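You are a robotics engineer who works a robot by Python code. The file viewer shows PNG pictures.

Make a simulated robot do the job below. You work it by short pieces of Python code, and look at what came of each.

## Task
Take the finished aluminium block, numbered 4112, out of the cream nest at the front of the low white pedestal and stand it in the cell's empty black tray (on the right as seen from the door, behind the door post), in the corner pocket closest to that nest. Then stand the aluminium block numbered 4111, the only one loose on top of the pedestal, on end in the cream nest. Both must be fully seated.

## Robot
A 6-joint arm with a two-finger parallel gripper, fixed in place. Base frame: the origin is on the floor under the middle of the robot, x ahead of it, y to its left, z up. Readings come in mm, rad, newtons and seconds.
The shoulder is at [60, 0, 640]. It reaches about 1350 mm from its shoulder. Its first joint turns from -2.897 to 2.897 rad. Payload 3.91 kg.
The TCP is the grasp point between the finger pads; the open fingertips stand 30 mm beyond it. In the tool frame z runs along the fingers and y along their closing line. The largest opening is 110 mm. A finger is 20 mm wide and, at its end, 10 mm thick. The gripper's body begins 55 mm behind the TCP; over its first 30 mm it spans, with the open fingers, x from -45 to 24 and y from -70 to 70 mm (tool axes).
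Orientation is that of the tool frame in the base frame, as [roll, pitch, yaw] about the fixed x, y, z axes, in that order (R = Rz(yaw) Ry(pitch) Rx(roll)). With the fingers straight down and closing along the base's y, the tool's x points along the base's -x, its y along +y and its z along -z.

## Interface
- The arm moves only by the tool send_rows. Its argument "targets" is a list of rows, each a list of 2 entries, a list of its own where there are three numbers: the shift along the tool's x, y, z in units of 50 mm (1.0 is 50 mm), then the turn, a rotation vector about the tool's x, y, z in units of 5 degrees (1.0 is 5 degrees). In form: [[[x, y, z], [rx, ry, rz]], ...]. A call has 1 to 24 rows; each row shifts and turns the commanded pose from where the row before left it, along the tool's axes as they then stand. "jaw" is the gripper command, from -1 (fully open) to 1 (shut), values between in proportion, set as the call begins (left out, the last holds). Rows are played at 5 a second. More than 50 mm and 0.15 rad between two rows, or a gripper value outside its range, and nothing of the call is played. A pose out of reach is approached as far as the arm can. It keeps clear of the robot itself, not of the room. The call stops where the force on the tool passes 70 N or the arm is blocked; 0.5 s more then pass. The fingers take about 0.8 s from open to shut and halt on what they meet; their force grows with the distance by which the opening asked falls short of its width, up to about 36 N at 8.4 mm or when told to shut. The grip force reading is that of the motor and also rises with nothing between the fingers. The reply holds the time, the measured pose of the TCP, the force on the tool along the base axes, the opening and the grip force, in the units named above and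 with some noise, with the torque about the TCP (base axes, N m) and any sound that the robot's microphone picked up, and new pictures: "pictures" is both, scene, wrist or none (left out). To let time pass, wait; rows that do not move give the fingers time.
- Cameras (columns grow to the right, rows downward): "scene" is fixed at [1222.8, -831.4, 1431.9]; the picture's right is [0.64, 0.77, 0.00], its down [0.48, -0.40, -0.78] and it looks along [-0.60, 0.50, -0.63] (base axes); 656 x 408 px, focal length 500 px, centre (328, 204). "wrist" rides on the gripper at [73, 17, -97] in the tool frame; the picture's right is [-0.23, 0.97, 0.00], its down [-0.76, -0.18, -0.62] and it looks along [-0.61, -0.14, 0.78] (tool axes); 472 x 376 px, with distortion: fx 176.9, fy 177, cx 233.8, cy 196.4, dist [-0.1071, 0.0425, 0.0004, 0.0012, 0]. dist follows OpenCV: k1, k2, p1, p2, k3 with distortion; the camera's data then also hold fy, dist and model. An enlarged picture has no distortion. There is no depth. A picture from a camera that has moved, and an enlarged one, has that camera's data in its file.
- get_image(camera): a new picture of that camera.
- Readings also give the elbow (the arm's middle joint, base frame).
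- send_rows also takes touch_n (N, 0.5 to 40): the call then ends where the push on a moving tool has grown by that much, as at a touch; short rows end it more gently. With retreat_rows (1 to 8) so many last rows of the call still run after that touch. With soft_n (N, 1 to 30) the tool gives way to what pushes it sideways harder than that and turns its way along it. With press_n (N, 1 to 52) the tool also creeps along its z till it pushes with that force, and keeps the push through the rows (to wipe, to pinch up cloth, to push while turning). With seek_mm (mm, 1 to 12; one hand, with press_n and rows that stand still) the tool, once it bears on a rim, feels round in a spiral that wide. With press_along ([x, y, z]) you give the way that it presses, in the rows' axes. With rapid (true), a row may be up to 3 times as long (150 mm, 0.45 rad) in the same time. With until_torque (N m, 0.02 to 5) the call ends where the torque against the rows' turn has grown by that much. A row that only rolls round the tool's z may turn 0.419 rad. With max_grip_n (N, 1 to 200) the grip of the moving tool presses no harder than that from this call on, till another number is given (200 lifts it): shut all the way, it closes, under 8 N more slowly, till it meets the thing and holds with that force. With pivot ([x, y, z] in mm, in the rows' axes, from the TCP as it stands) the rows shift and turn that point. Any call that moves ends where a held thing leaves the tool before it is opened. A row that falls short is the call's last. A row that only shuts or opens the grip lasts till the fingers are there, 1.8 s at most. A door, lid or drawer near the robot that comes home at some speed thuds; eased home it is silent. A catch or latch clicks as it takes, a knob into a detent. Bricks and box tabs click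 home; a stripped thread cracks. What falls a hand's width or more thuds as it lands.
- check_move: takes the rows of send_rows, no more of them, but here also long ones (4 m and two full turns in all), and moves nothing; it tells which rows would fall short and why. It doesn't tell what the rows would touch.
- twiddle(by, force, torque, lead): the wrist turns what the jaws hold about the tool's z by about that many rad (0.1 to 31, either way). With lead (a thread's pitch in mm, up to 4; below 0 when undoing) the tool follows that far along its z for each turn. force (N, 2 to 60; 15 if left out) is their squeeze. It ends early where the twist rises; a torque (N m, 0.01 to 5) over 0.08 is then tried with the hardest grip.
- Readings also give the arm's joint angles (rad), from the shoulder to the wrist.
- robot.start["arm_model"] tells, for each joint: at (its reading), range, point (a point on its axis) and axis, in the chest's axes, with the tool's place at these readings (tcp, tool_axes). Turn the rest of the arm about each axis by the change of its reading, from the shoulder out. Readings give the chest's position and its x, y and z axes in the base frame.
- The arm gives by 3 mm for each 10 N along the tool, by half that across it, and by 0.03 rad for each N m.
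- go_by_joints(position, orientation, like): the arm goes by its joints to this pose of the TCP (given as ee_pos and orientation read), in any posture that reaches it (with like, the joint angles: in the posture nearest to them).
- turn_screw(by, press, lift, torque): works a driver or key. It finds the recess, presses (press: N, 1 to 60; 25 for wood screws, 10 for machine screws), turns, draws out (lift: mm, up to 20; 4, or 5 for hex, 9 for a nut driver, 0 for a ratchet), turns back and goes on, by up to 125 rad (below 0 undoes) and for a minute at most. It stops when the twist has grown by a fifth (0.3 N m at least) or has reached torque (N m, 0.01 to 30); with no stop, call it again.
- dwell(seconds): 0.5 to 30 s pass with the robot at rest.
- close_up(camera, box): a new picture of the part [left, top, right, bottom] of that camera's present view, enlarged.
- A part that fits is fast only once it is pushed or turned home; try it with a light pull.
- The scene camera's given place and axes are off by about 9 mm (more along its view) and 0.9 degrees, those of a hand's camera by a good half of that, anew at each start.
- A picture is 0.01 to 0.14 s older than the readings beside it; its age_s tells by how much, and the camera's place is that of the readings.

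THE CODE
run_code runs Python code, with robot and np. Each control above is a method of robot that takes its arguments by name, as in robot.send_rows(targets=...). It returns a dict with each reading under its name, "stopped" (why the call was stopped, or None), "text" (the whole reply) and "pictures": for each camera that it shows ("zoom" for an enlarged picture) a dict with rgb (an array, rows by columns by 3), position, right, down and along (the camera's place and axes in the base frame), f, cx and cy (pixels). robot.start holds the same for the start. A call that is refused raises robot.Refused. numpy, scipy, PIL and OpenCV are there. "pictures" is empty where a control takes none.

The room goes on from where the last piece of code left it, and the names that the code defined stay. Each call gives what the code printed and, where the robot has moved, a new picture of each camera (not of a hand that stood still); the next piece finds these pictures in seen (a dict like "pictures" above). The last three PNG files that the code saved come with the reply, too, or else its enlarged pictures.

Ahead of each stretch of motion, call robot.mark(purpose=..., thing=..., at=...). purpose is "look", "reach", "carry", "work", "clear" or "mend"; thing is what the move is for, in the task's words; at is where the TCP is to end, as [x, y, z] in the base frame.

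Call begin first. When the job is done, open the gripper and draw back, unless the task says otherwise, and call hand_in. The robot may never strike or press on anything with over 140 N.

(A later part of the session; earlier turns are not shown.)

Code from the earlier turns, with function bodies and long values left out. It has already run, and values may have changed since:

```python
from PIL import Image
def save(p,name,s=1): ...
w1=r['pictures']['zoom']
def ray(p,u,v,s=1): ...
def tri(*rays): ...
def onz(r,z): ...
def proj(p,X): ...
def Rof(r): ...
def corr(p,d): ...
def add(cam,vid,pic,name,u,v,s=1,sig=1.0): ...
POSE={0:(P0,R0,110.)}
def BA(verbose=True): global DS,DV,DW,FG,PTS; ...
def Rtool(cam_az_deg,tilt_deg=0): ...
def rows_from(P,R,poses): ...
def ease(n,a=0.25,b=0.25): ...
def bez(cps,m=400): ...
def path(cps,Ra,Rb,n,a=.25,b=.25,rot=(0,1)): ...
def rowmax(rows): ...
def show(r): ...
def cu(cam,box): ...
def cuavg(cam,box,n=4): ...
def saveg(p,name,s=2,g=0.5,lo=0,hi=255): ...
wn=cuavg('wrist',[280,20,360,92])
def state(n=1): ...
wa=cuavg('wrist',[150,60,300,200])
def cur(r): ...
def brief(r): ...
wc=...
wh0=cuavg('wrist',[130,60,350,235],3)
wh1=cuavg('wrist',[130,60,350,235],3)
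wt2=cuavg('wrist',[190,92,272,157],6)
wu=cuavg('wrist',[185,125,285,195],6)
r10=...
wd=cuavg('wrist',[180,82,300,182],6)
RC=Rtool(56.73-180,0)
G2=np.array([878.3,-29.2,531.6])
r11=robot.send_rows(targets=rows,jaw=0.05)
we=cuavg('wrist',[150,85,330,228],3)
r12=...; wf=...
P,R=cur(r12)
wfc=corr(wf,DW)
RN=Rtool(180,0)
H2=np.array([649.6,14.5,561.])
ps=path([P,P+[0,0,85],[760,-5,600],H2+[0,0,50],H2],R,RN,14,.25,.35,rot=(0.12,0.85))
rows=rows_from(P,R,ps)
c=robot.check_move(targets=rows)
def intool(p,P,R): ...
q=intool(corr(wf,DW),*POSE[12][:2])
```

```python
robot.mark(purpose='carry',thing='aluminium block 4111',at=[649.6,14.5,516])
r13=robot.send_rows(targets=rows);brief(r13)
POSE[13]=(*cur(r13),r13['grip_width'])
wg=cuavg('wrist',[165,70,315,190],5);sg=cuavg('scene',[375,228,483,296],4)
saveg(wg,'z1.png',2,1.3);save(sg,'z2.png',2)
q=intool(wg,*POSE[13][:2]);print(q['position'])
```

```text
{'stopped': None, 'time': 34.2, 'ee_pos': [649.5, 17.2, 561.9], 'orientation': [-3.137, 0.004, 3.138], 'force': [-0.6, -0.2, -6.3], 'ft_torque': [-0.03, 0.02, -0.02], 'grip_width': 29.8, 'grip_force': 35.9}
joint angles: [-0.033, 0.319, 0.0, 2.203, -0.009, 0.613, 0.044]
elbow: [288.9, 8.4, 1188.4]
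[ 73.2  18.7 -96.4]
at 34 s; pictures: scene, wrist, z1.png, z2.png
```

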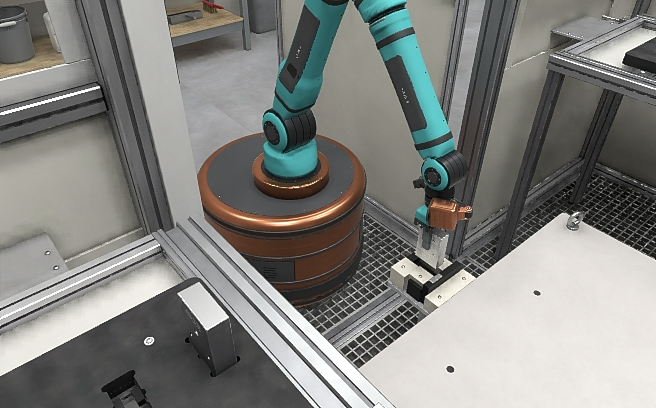

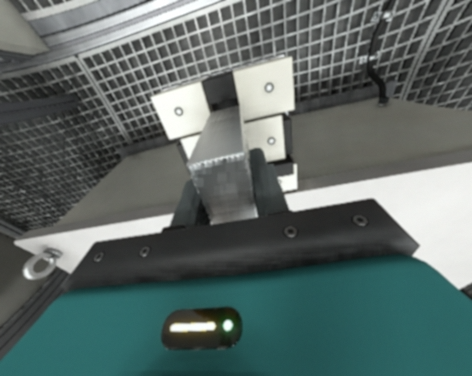

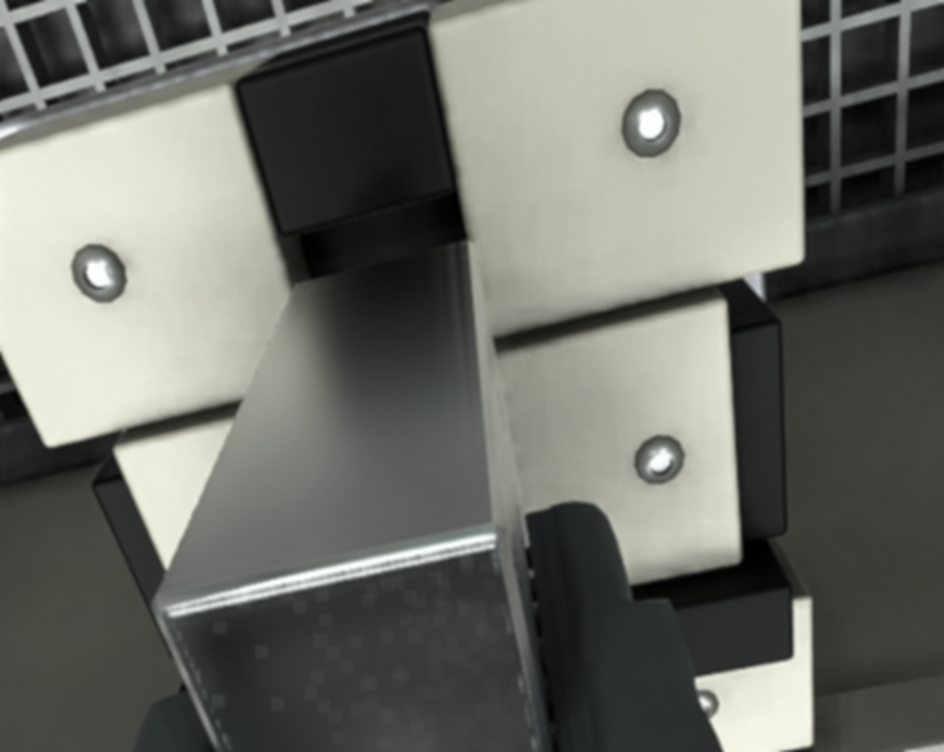

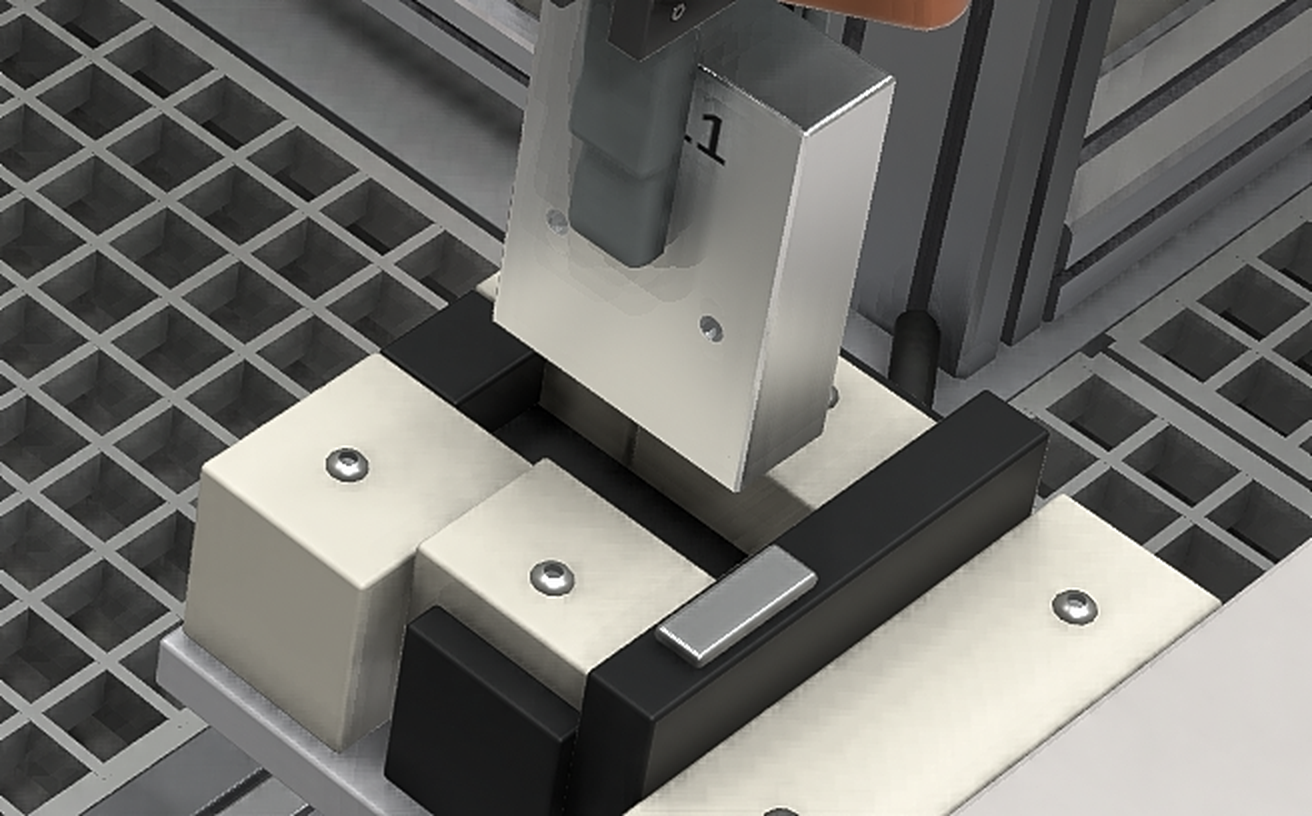

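```python
for k,uv in {'s1':(99,273),'s6':(651,122),'s5n':(659,459),'n2':(48,448),'n3':(233,84),'n7':(431,22),'n9':(805,261),'n4':(113,446),'n10':(727,300)}.items(): add('w',13,wg,k,*uv,2,1.2)
add('w',13,wg,'g a',294,286,2,1.2);add('s',0,sg,'g a',493,319,2,1.2)
BA(False)
print(DV[13].round(4).tolist())
for k in ['g a','n3','n7','n11','n1','n2','n8','n9','4112 a','4112 b','4112 c','4112 d']: print(k,PTS[k].round(2).tolist())
wgc=corr(wg,DW+DV[13]);sgc=corr(sg,DS);zb=PTS['g a'][2]
print('wrist bottom',[onz(ray(wgc,*uv,s=2),zb).round(2).tolist() for uv in [(294,286),(469,241)]])
print('wrist top',[onz(ray(wgc,*uv,s=2),zb+104.2).round(2).tolist() for uv in [(157,603),(499,526)]])
print('scene bottom',[onz(ray(sgc,*uv,s=2),zb).round(2).tolist() for uv in [(493,319),(739,492),(823,432)]])
print('scene top',[onz(ray(sgc,*uv,s=2),zb+104.2).round(2).tolist() for uv in [(805,137),(895,78)]])
print('walls',[onz(ray(wgc,*uv,s=2),453.9).round(2).tolist() for uv in [(236,90),(283,245),(432,40),(466,235)]])
print('stop',[onz(ray(wgc,*uv,s=2),452).round(2).tolist() for uv in [(283,235),(453,191)]])
```

```text
cost 59.59738436951281 n 479
scene [ 3.92 -0.82 19.83] [ 0.95  0.41 -0.07] sd [0.75 1.14 1.02] [0.06 0.04 0.06]
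wrist [ 2.03  3.93 -0.21] [-0.27 -0.23 -0.04] sd [0.29 0.48 0.65] [0.11 0.09 0.06] fing [-0.31  0.73 -0.3 ]
[('w', 0, 'mL1', [-2.3, 1.0]), ('w', 5, 'tscrew', [1.6, -5.8])]
[-0.4479, 0.374, 0.1468, -0.0014, -0.001, -0.0004]
g a [615.66, 3.85, 480.03]
n3 [589.11, -1.55, 453.13]
n7 [588.76, 32.67, 453.1]
n11 [639.82, -1.88, 458.09]
n1 [589.12, -59.5, 453.12]
n2 [638.35, -59.56, 453.14]
n8 [588.7, 89.79, 453.1]
n9 [638.12, 90.05, 453.09]
4112 a [615.33, 0.44, 539.09]
4112 b [615.32, 29.07, 539.11]
4112 c [686.38, 29.23, 539.14]
4112 d [686.19, 0.5, 539.15]
wrist bottom [[615.65, 3.84, 480.03], [615.73, 32.56, 480.03]]
wrist top [[615.38, 4.52, 584.23], [615.12, 33.39, 584.23]]
scene bottom [[615.67, 3.86, 480.03], [687.16, 4.23, 480.03], [686.97, 32.94, 480.03]]
scene top [[686.71, 3.82, 584.23], [686.84, 32.96, 584.23]]
walls [[590.04, -0.94, 453.9], [613.92, -0.8, 453.9], [590.99, 32.22, 453.9], [619.89, 31.55, 453.9]]
stop [[612.69, -0.63, 452.0], [612.93, 30.75, 452.0]]
at 34 s; pictures: none, as the robot has not moved
```

```python
P,R=cur(r13)
steps=[(0.6,-2.0,-2.5),(0.4,-1.0,-6),(0,0,-5),(0,0,-3)]
ps=[(P+c,R) for c in np.cumsum(steps,0)]
r14=robot.send_rows(targets=rows_from(P,R,ps));brief(r14)
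POSE[14]=(*cur(r14),r14['grip_width'])
wi=cuavg('wrist',[165,70,315,190],5);si=cuavg('scene',[375,228,483,296],4)
saveg(wi,'z1.png',2,1.0);save(si,'z2.png',2)
print(wi['position']-wg['position'])
```

```text
{'stopped': None, 'time': 35.3, 'ee_pos': [651.6, 14.8, 545.2], 'orientation': [-3.137, 0.004, 3.138], 'force': [0.3, -0.4, -6.2], 'ft_torque': [0.0, 0.03, 0.0], 'grip_width': 29.8, 'grip_force': 35.8}
joint angles: [-0.026, 0.346, 0.0, 2.206, -0.01, 0.583, 0.037]
elbow: [306.6, 5.6, 1181.5]
[  1.9  -3.4 -17.7]
at 35 s; pictures: scene, wrist, z1.png, z2.png
```

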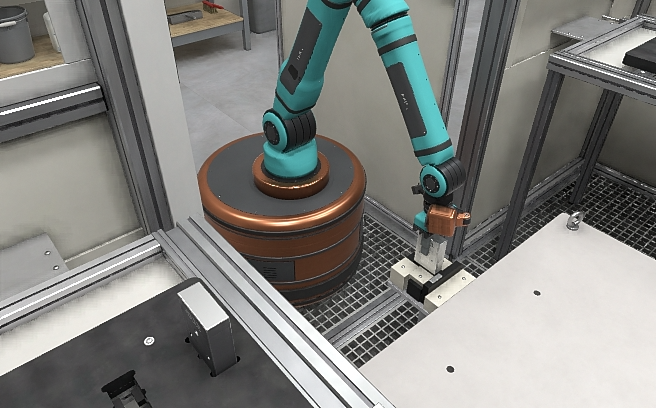

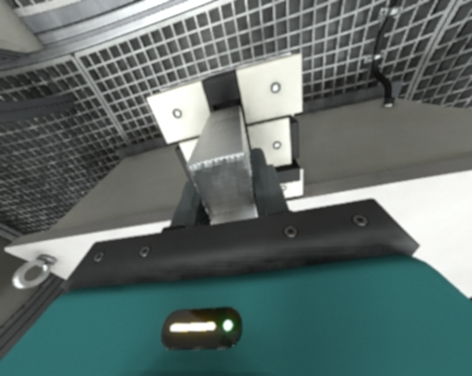

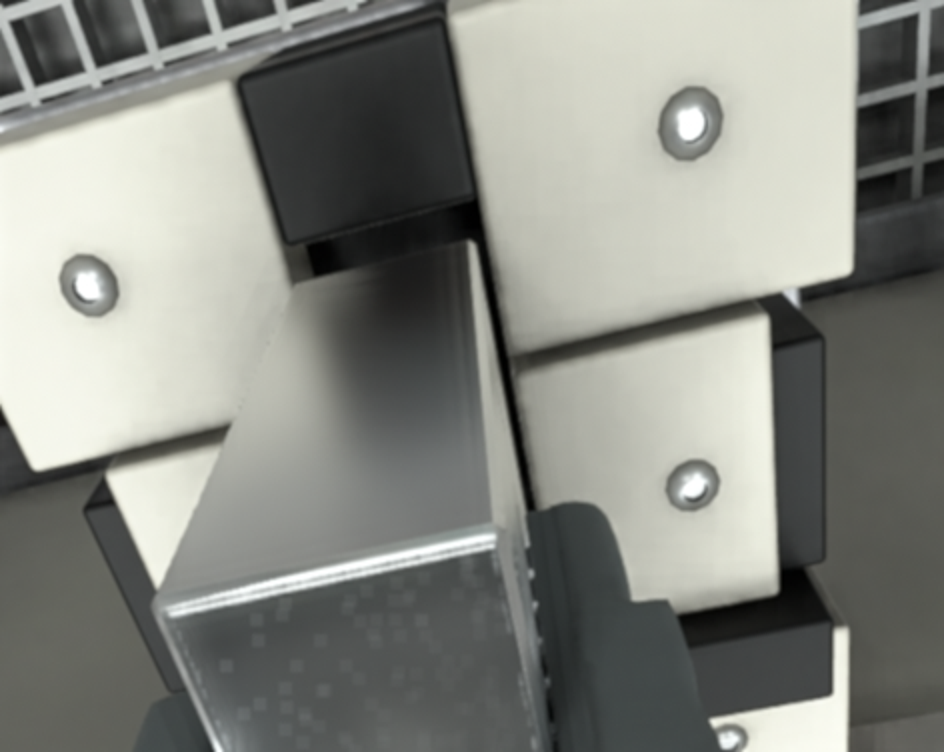

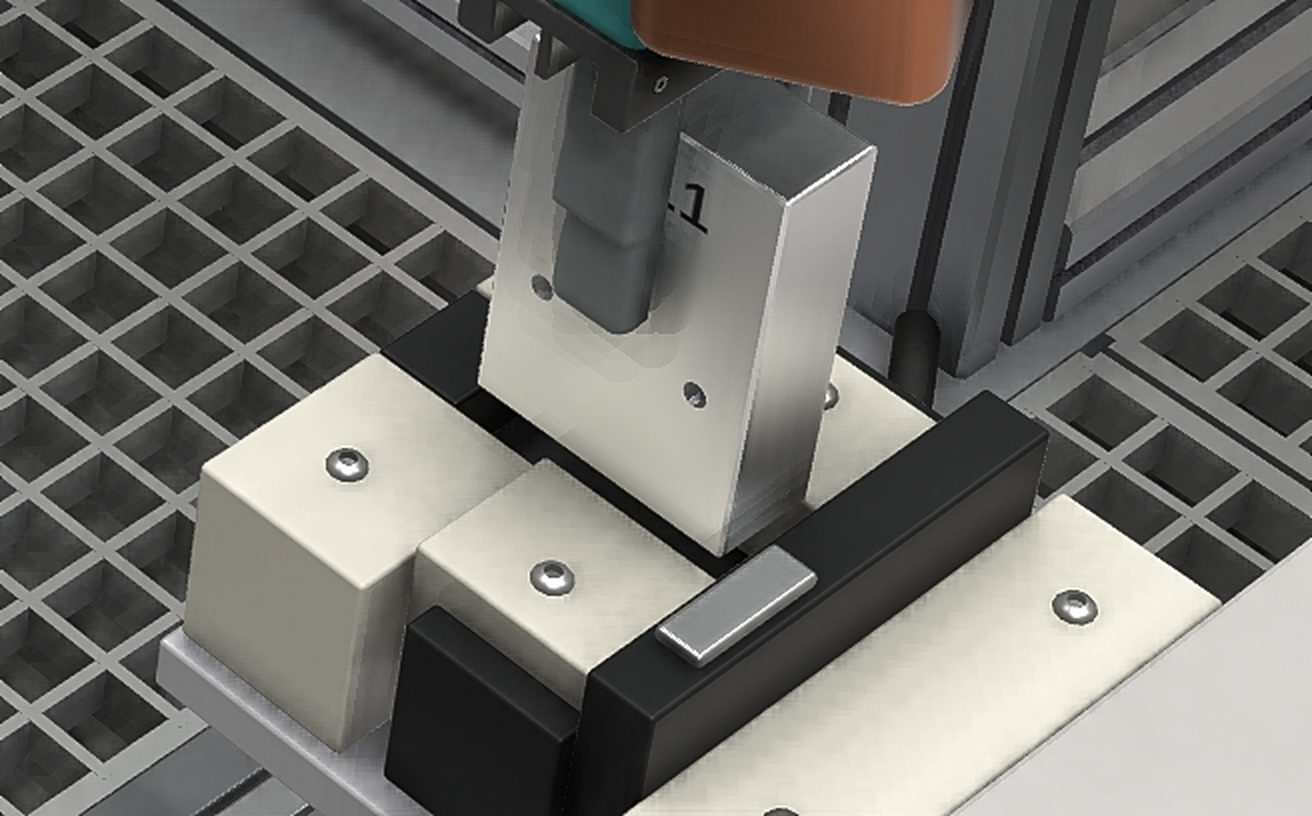

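```python
wic=corr(wi,DW+DV[13]);sic=corr(si,DS)
A,e=tri(ray(wic,294,285,s=2),ray(sic,478,384,s=2));print(A,e);zb=A[2]
print('wrist bottom',[onz(ray(wic,*uv,s=2),zb).round(2).tolist() for uv in [(294,285),(471,240)]])
print('scene bottom',[onz(ray(sic,*uv,s=2),zb).round(2).tolist() for uv in [(478,384),(722,557),(806,499)]])
print('walls',[onz(ray(wic,*uv,s=2),453.1).round(2).tolist() for uv in [(237,88),(287,255),(449,30),(484,230),(510,352)]],[onz(ray(wic,*uv,s=2),458.1).round(2).tolist() for uv in [(515,380),(536,505)]])
print([onz(ray(wic,*uv,s=2),PTS[k][2])-PTS[k] for k,uv in {'s1':(89,285),'s6':(690,123),'s5n':(692,485)}.items()])
```

```text
[616.9   0.5 462.6] [0.2, 0.2]
wrist bottom [[617.05, 0.63, 462.61], [617.18, 29.59, 462.61]]
scene bottom [[616.81, 0.44, 462.61], [688.1, 1.06, 462.61], [688.43, 29.26, 462.61]]
walls [[590.57, -0.89, 453.1], [614.27, -0.81, 453.1], [591.04, 32.04, 453.1], [618.11, 31.73, 453.1], [637.89, 32.29, 453.1]] [[641.18, 32.31, 458.1], [664.49, 31.95, 458.1]]
[array([0. , 0.7, 0. ]), array([0.3, 0. , 0. ]), array([-0.1,  0.1,  0. ])]
at 35 s; pictures: none, as the robot has not moved
```

```python
P,R=cur(r14)
steps=[(-0.2,0.4,-1.5),(0,0,-2),(0,0,-2.5),(0,0,-3),(0,0,-4),(0,0,-4.5),(0,0,-4),(0,0,-3),(0,0,-2),(0,0,-2),(0,0,-1.5),(0,0,-1.5),(0,0,-1.5),(0,0,-1.5)]
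ps=[(P+c,R) for c in np.cumsum(steps,0)]
r15=robot.send_rows(targets=rows_from(P,R,ps),touch_n=8);brief(r15)
wj=cuavg('wrist',[165,70,315,190],4);sj=cuavg('scene',[375,228,483,296],4)
saveg(wj,'z1.png',2,1.0);save(sj,'z2.png',2)
print(wj['position']-wi['position'])
```

```text
{'stopped': "stopped in row 7: the force on the tool changed by as much as was asked; the commanded pose now lies on the row's line, as far along as the tool got", 'time': 37.1, 'ee_pos': [651.5, 14.7, 536.4], 'orientation': [-3.137, 0.005, 3.138], 'force': [0.4, -0.5, -5.6], 'ft_torque': [0.01, 0.0, 0.0], 'grip_width': 29.8, 'grip_force': 36.5}
joint angles: [-0.026, 0.358, 0.0, 2.21, -0.01, 0.565, 0.037]
elbow: [312.1, 9.3, 1177.8]
stopped in row 7: the force on the tool changed by as much as was asked; the commanded pose now lies on the row's line, as far along as the tool got
[-0.1  1.3 -8.6]
at 37 s; pictures: scene, wrist, z1.png, z2.png
```

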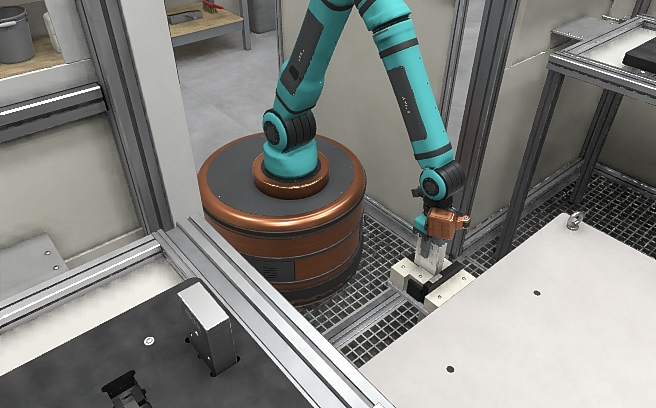

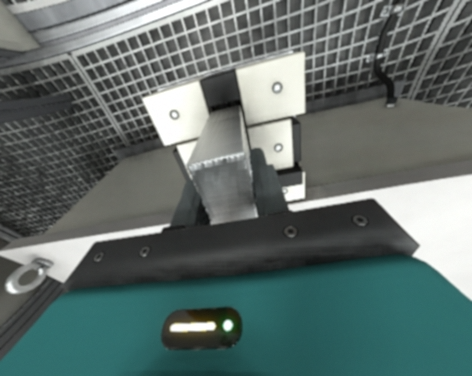

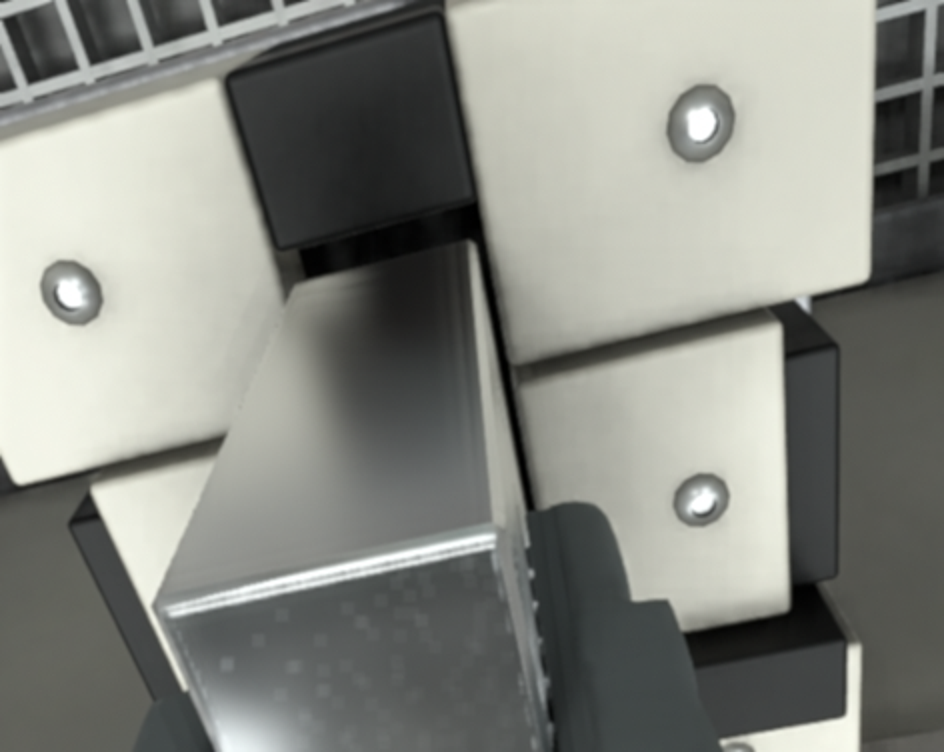

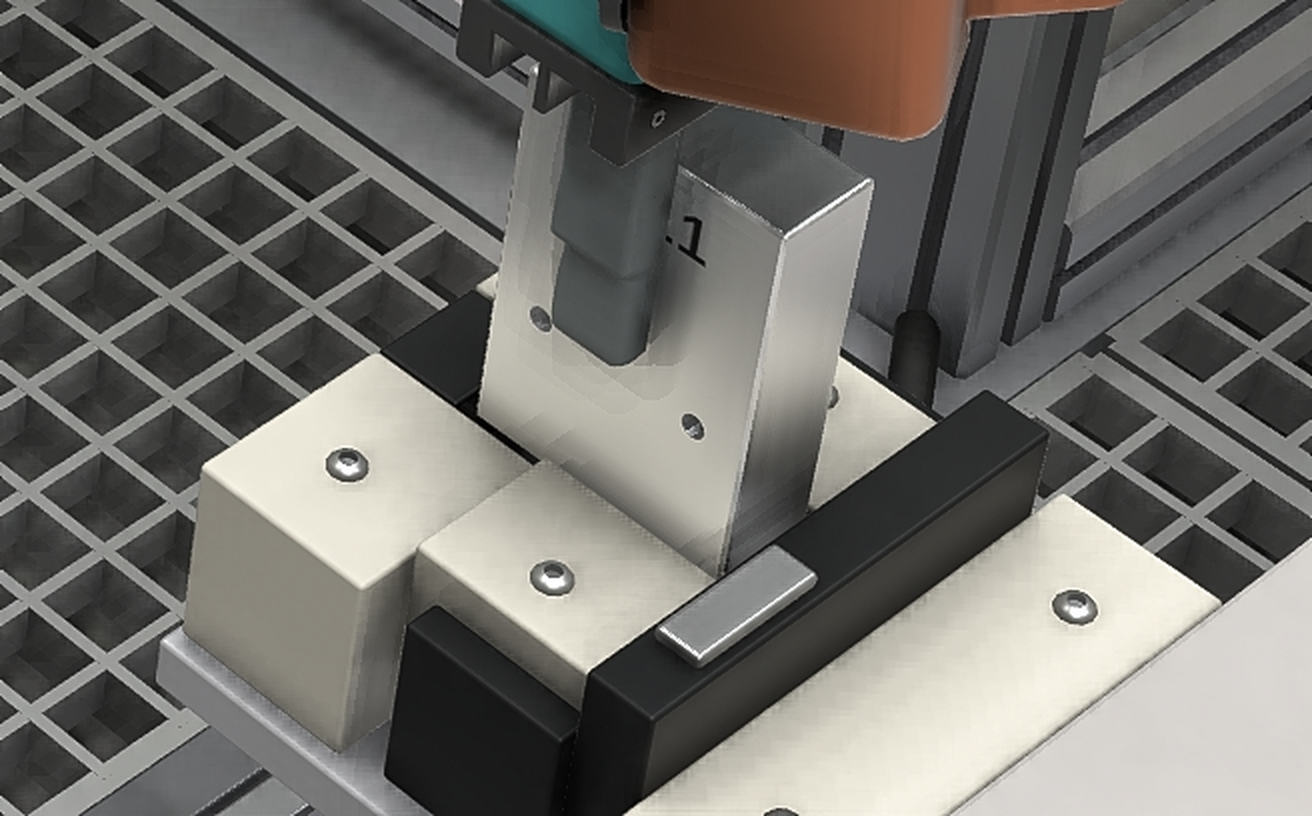

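```python
def crop(p,box,name,s=6,g=0.6,lo=0,hi=110):
    a=p['rgb'][box[1]:box[3],box[0]:box[2]].astype(float)
    a=np.clip((a-lo)/(hi-lo),0,1)**g*255
    Image.fromarray(a.astype(np.uint8)).resize((a.shape[1]*s,a.shape[0]*s),Image.BICUBIC).save(name)
crop(wh1,(120,170,260,260),'z1.png',7,0.8,10,110)
crop(wc,(90,180,220,270),'z2.png',7,0.8,10,110)
crop(wn,(150,150,330,290),'z3.png',5,0.8,10,130)
wjc=corr(wj,DW+DV[13]);sjc=corr(sj,DS)
A,e=tri(ray(wjc,294,285,s=2),ray(sjc,478,414,s=2));print(A,e);zb=A[2]
print('wrist bottom',[onz(ray(wjc,*uv,s=2),zb).round(2).tolist() for uv in [(294,285),(471,240)]])
print('scene top',[onz(ray(sjc,*uv,s=2),zb+104.2).round(2).tolist() for uv in [(784,240),(874,180)]])
print('walls',[onz(ray(wjc,*uv,s=2),453.1).round(2).tolist() for uv in [(221,85),(282,290),(447,20),(484,230),(511,360)]])
print('stop',[onz(ray(wjc,*uv,s=2),452).round(2).tolist() for uv in [(280,250),(474,200)]])
```

```text
[617.3   1.6 452.7] [0.1, 0.1]
wrist bottom [[617.39, 1.64, 452.75], [617.61, 30.81, 452.75]]
scene top [[687.73, 1.84, 556.95], [687.87, 31.25, 556.95]]
walls [[589.36, -0.12, 453.1], [617.58, -0.41, 453.1], [589.61, 33.43, 453.1], [616.63, 33.09, 453.1], [636.83, 33.5, 453.1]]
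stop [[612.12, 0.97, 452.0], [612.42, 32.42, 452.0]]
at 37 s; pictures: z1.png, z2.png, z3.png
```

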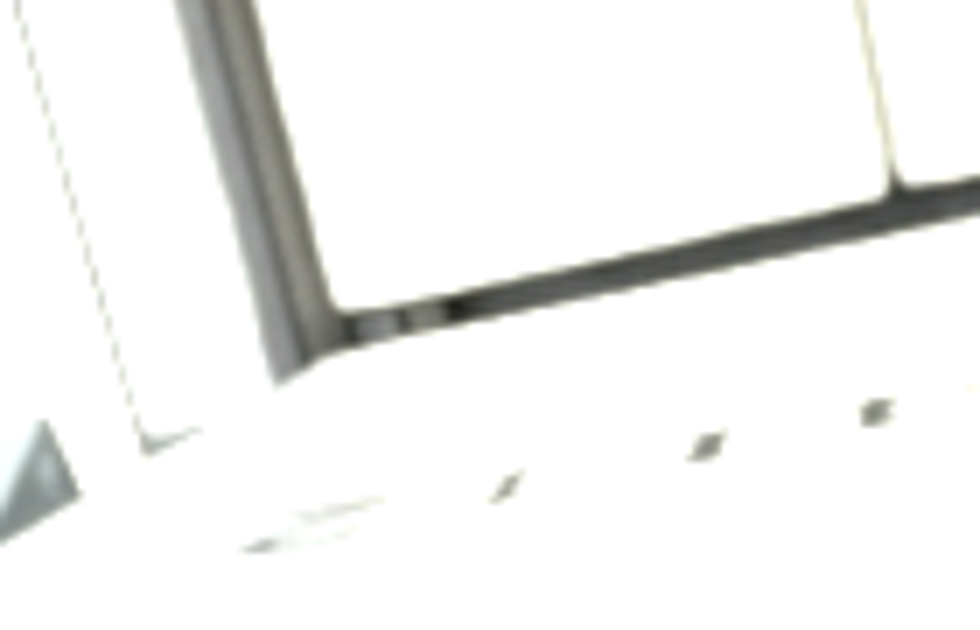

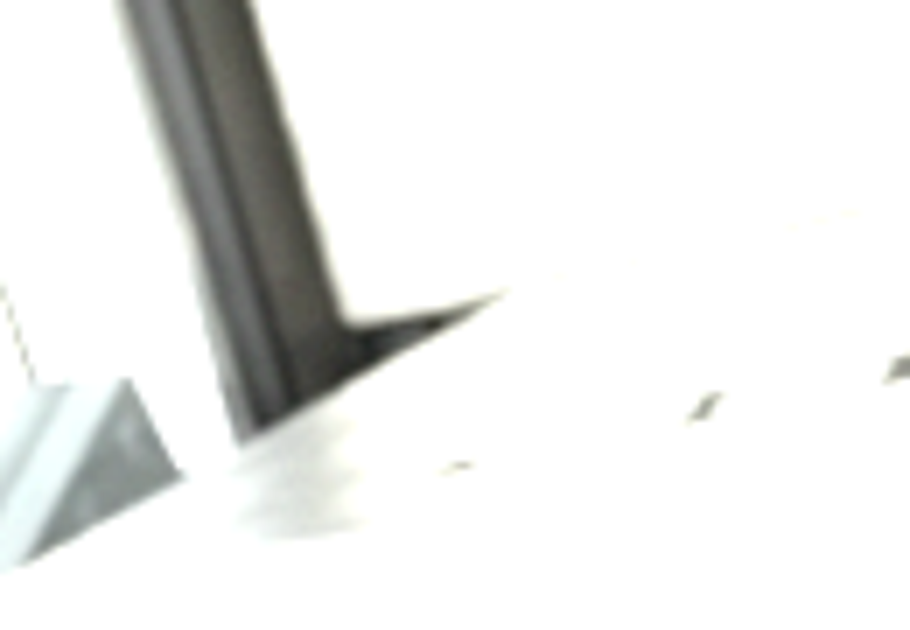

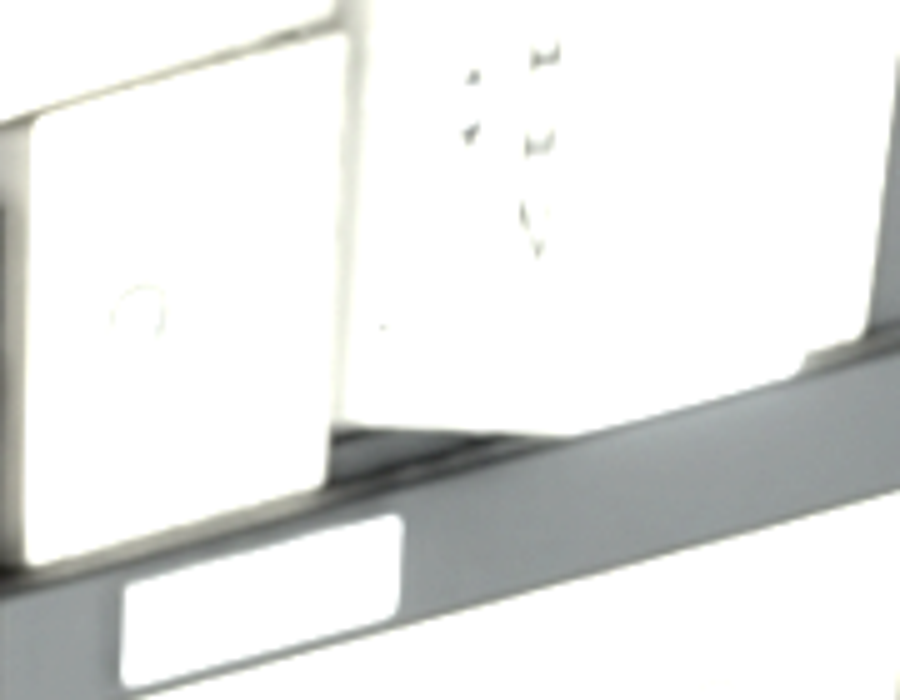

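```python
c=corr(wh1,DW+DV[4]);print([onz(ray(c,120+(u+.5)/7-.5,170+(v+.5)/7-.5),452.3) for u,v in [(355,330),(400,322),(445,312)]])
c=corr(wn,DW+DV[0]);print([onz(ray(c,150+(u+.5)/5-.5,150+(v+.5)/5-.5),452.3) for u,v in [(335,447),(390,432),(335,480)]])
```

```text
[array([694.2,   1. , 452.3]), array([689.6,   1.2, 452.3]), array([685. ,   1.2, 452.3])]
[array([690. ,   2.1, 452.3]), array([690. ,  10.1, 452.3]), array([694.1,   2.4, 452.3])]
at 37 s; pictures: none, as the robot has not moved
```

```python
P,R=cur(r15)
steps=[(-1.6,0.1,0.3),(-0.7,0,-0.5),(0,0,-1.8),(0,0,-3),(0,0,-4),(0,0,-4),(0,0,-3),(0,0,-2),(0,0,-2),(0,0,-1.5),(0,0,-1.5),(0,0,-1.5),(0,0,-1.5)]
ps=[(P+c,R) for c in np.cumsum(steps,0)]
r16=robot.send_rows(targets=rows_from(P,R,ps),touch_n=8);brief(r16)
wk=cuavg('wrist',[165,70,315,190],4);sk=cuavg('scene',[375,228,483,296],4)
saveg(wk,'z1.png',2,1.0);save(sk,'z2.png',2)
print(wk['position']-wj['position'])
```

```text
{'stopped': "stopped in row 12: the force on the tool changed by as much as was asked; the commanded pose now lies on the row's line, as far along as the tool got", 'time': 40.1, 'ee_pos': [649.3, 14.1, 517.3], 'orientation': [-3.14, 0.0, 3.14], 'force': [-0.4, 0.6, -4.6], 'ft_torque': [0.02, 0.02, -0.01], 'grip_width': 29.8, 'grip_force': 36.7}
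joint angles: [-0.024, 0.387, 0.0, 2.218, -0.002, 0.531, 0.028]
elbow: [325.0, 6.6, 1172.6]
stopped in row 12: the force on the tool changed by as much as was asked; the commanded pose now lies on the row's line, as far along as the tool got
[ -2.2  -2.  -19.7]
at 40 s; pictures: scene, wrist, z1.png, z2.png
```

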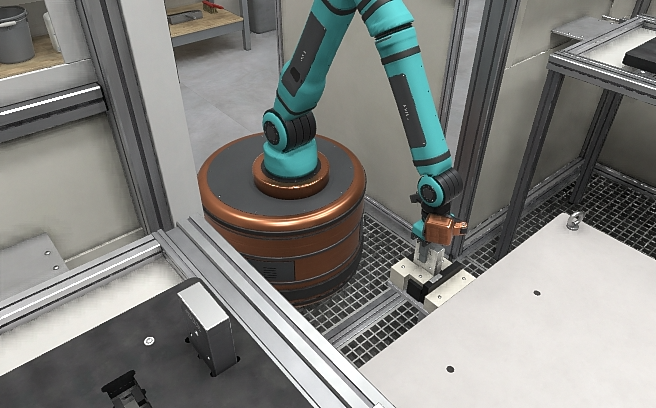

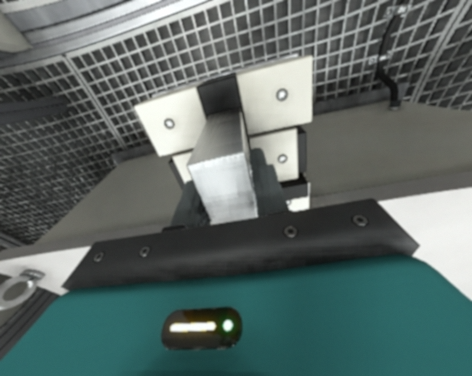

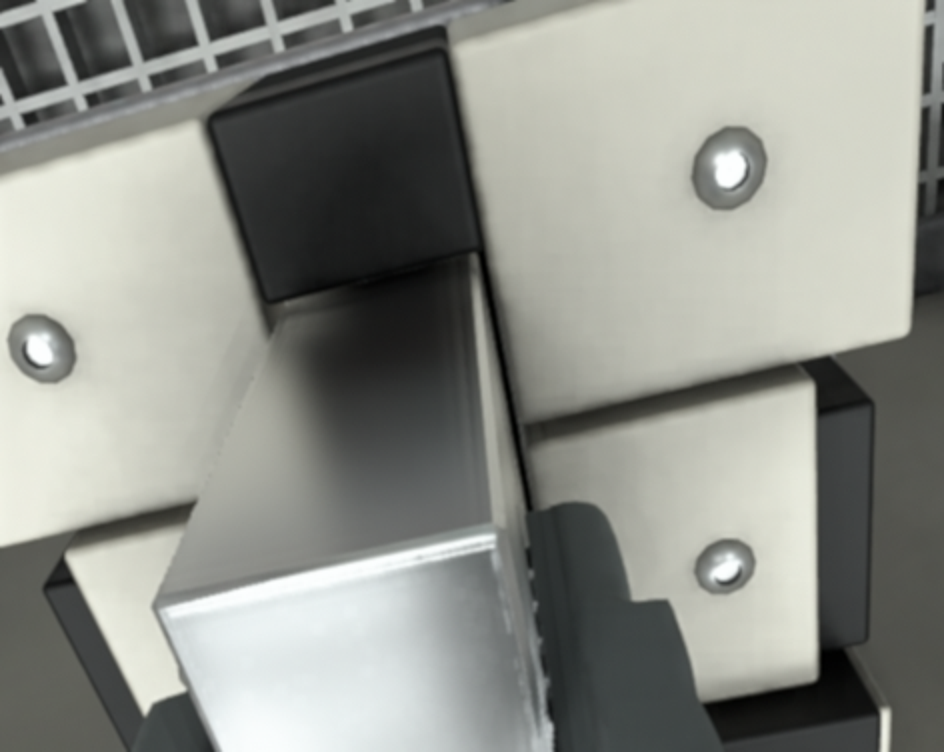

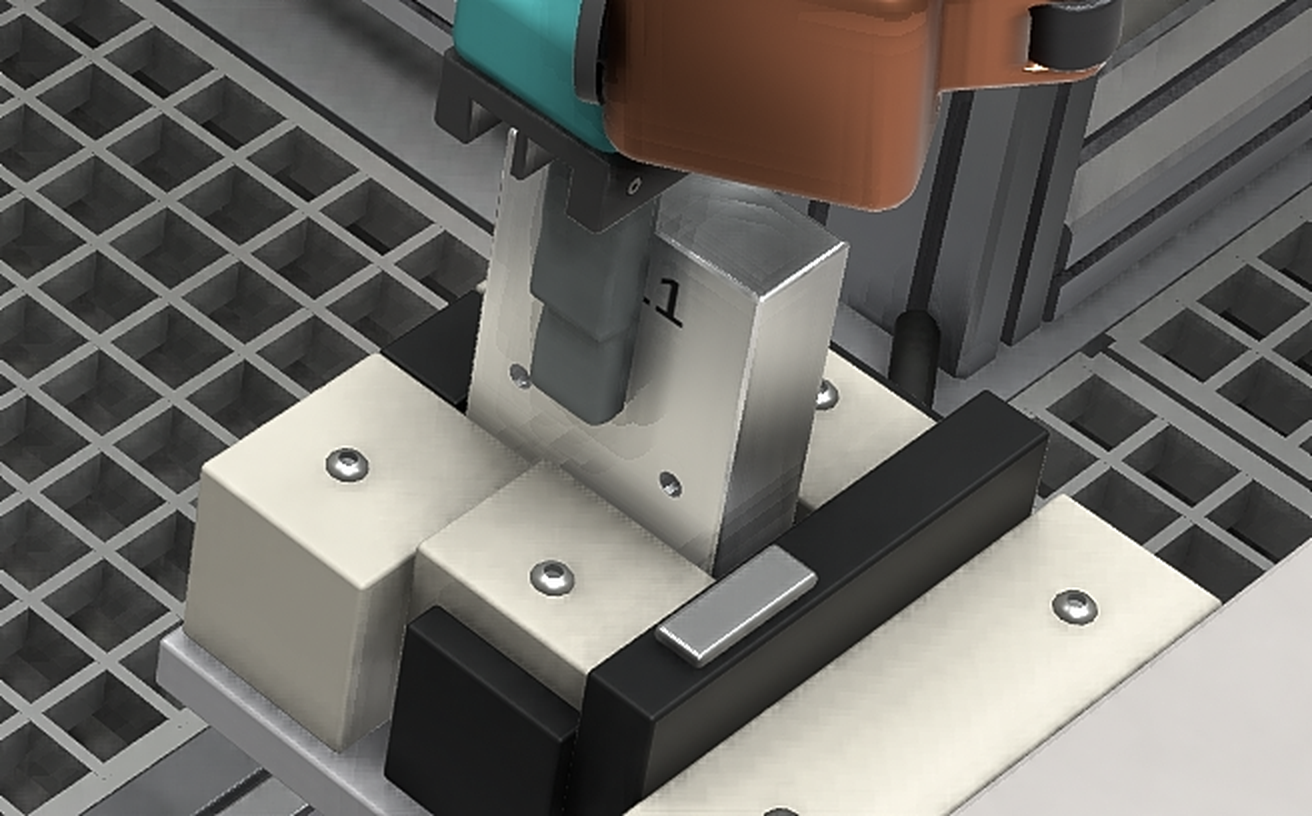

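```python
P,R=cur(r16)
E=P+[0,0,190]
robot.mark(purpose='clear',thing='aluminium block 4111',at=E.tolist())
rows=[[[0,0,0],[0,0,0]]]*3+rows_from(P,R,path([P,E],R,R,9,.4,.4))
r17=robot.send_rows(targets=rows,jaw=-1);brief(r17)
sf=cuavg('scene',[375,228,483,296],4);s12b=cuavg('scene',[130,272,300,385],3);wz=cuavg('wrist',[170,90,320,210],3)
save(sf,'z1.png',2);save(s12b,'z2.png',2);saveg(wz,'z3.png',2,1.5)
```

```text
{'stopped': None, 'time': 43.6, 'ee_pos': [648.6, 14.8, 706.2], 'orientation': [-3.138, -0.002, 3.14], 'force': [0.1, 0.1, -0.1], 'ft_torque': [0.06, 0.0, -0.02], 'grip_width': 110.0, 'grip_force': 0.1}
joint angles: [-0.026, 0.143, 0.0, 2.105, -0.002, 0.892, 0.031]
elbow: [189.5, 3.3, 1218.4]
at 44 s; pictures: scene, wrist, z1.png, z2.png, z3.png
```

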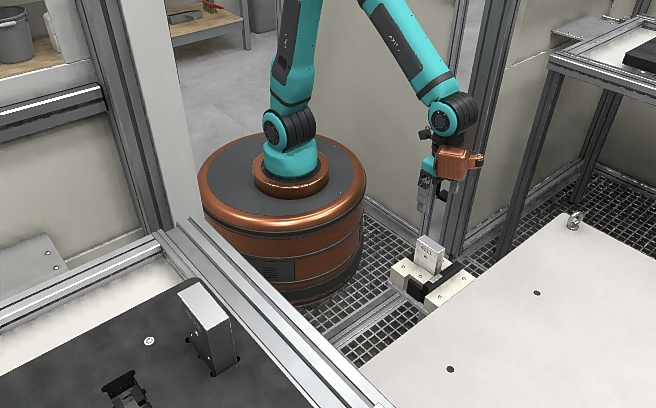

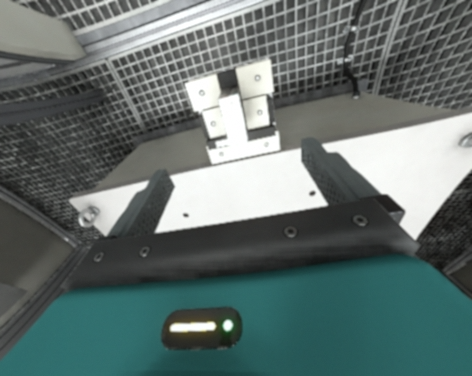

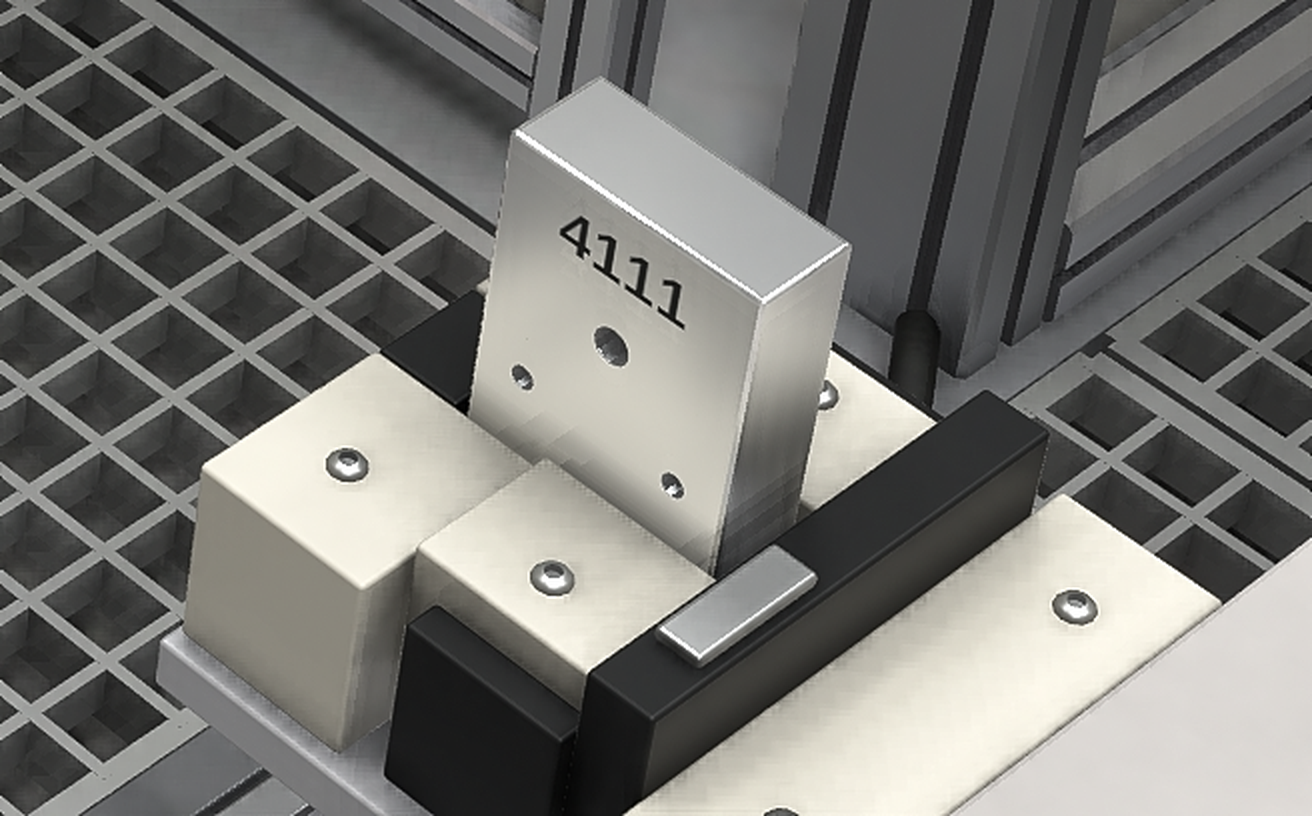

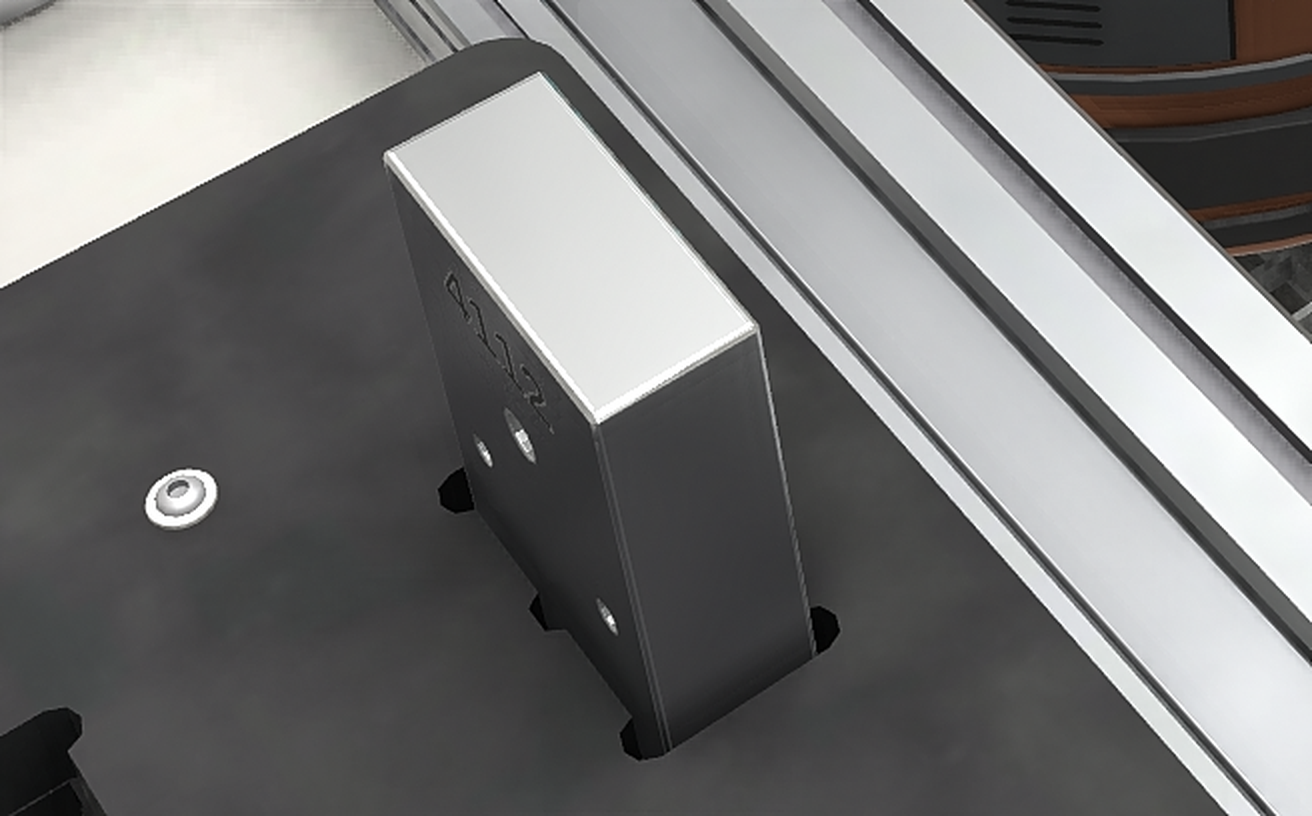

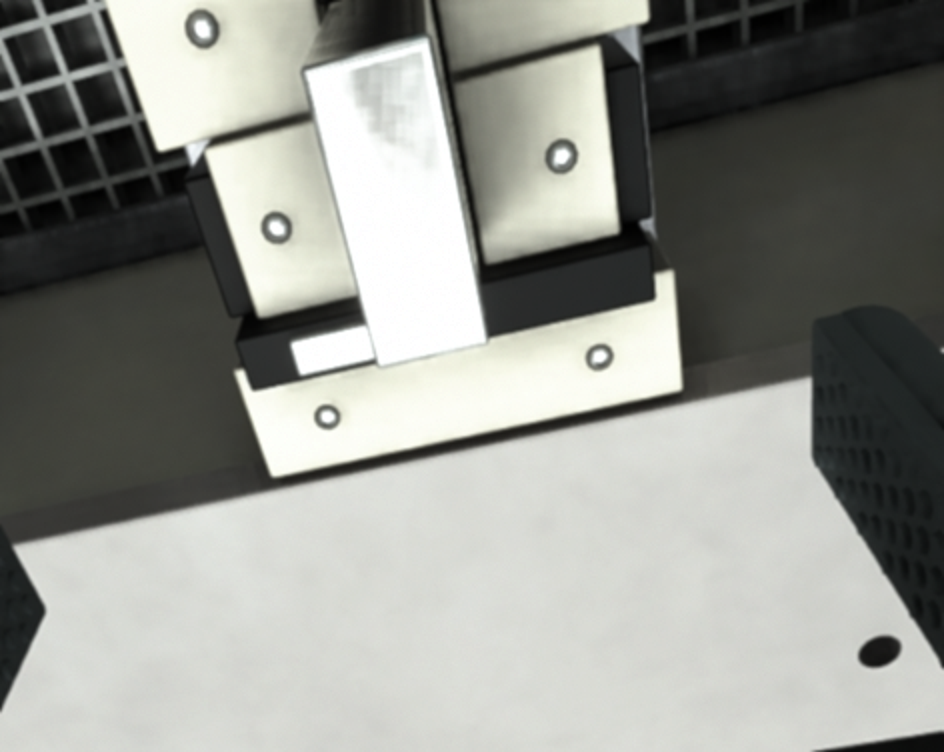

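Request:
hand_in()

```text
Handed in.
```

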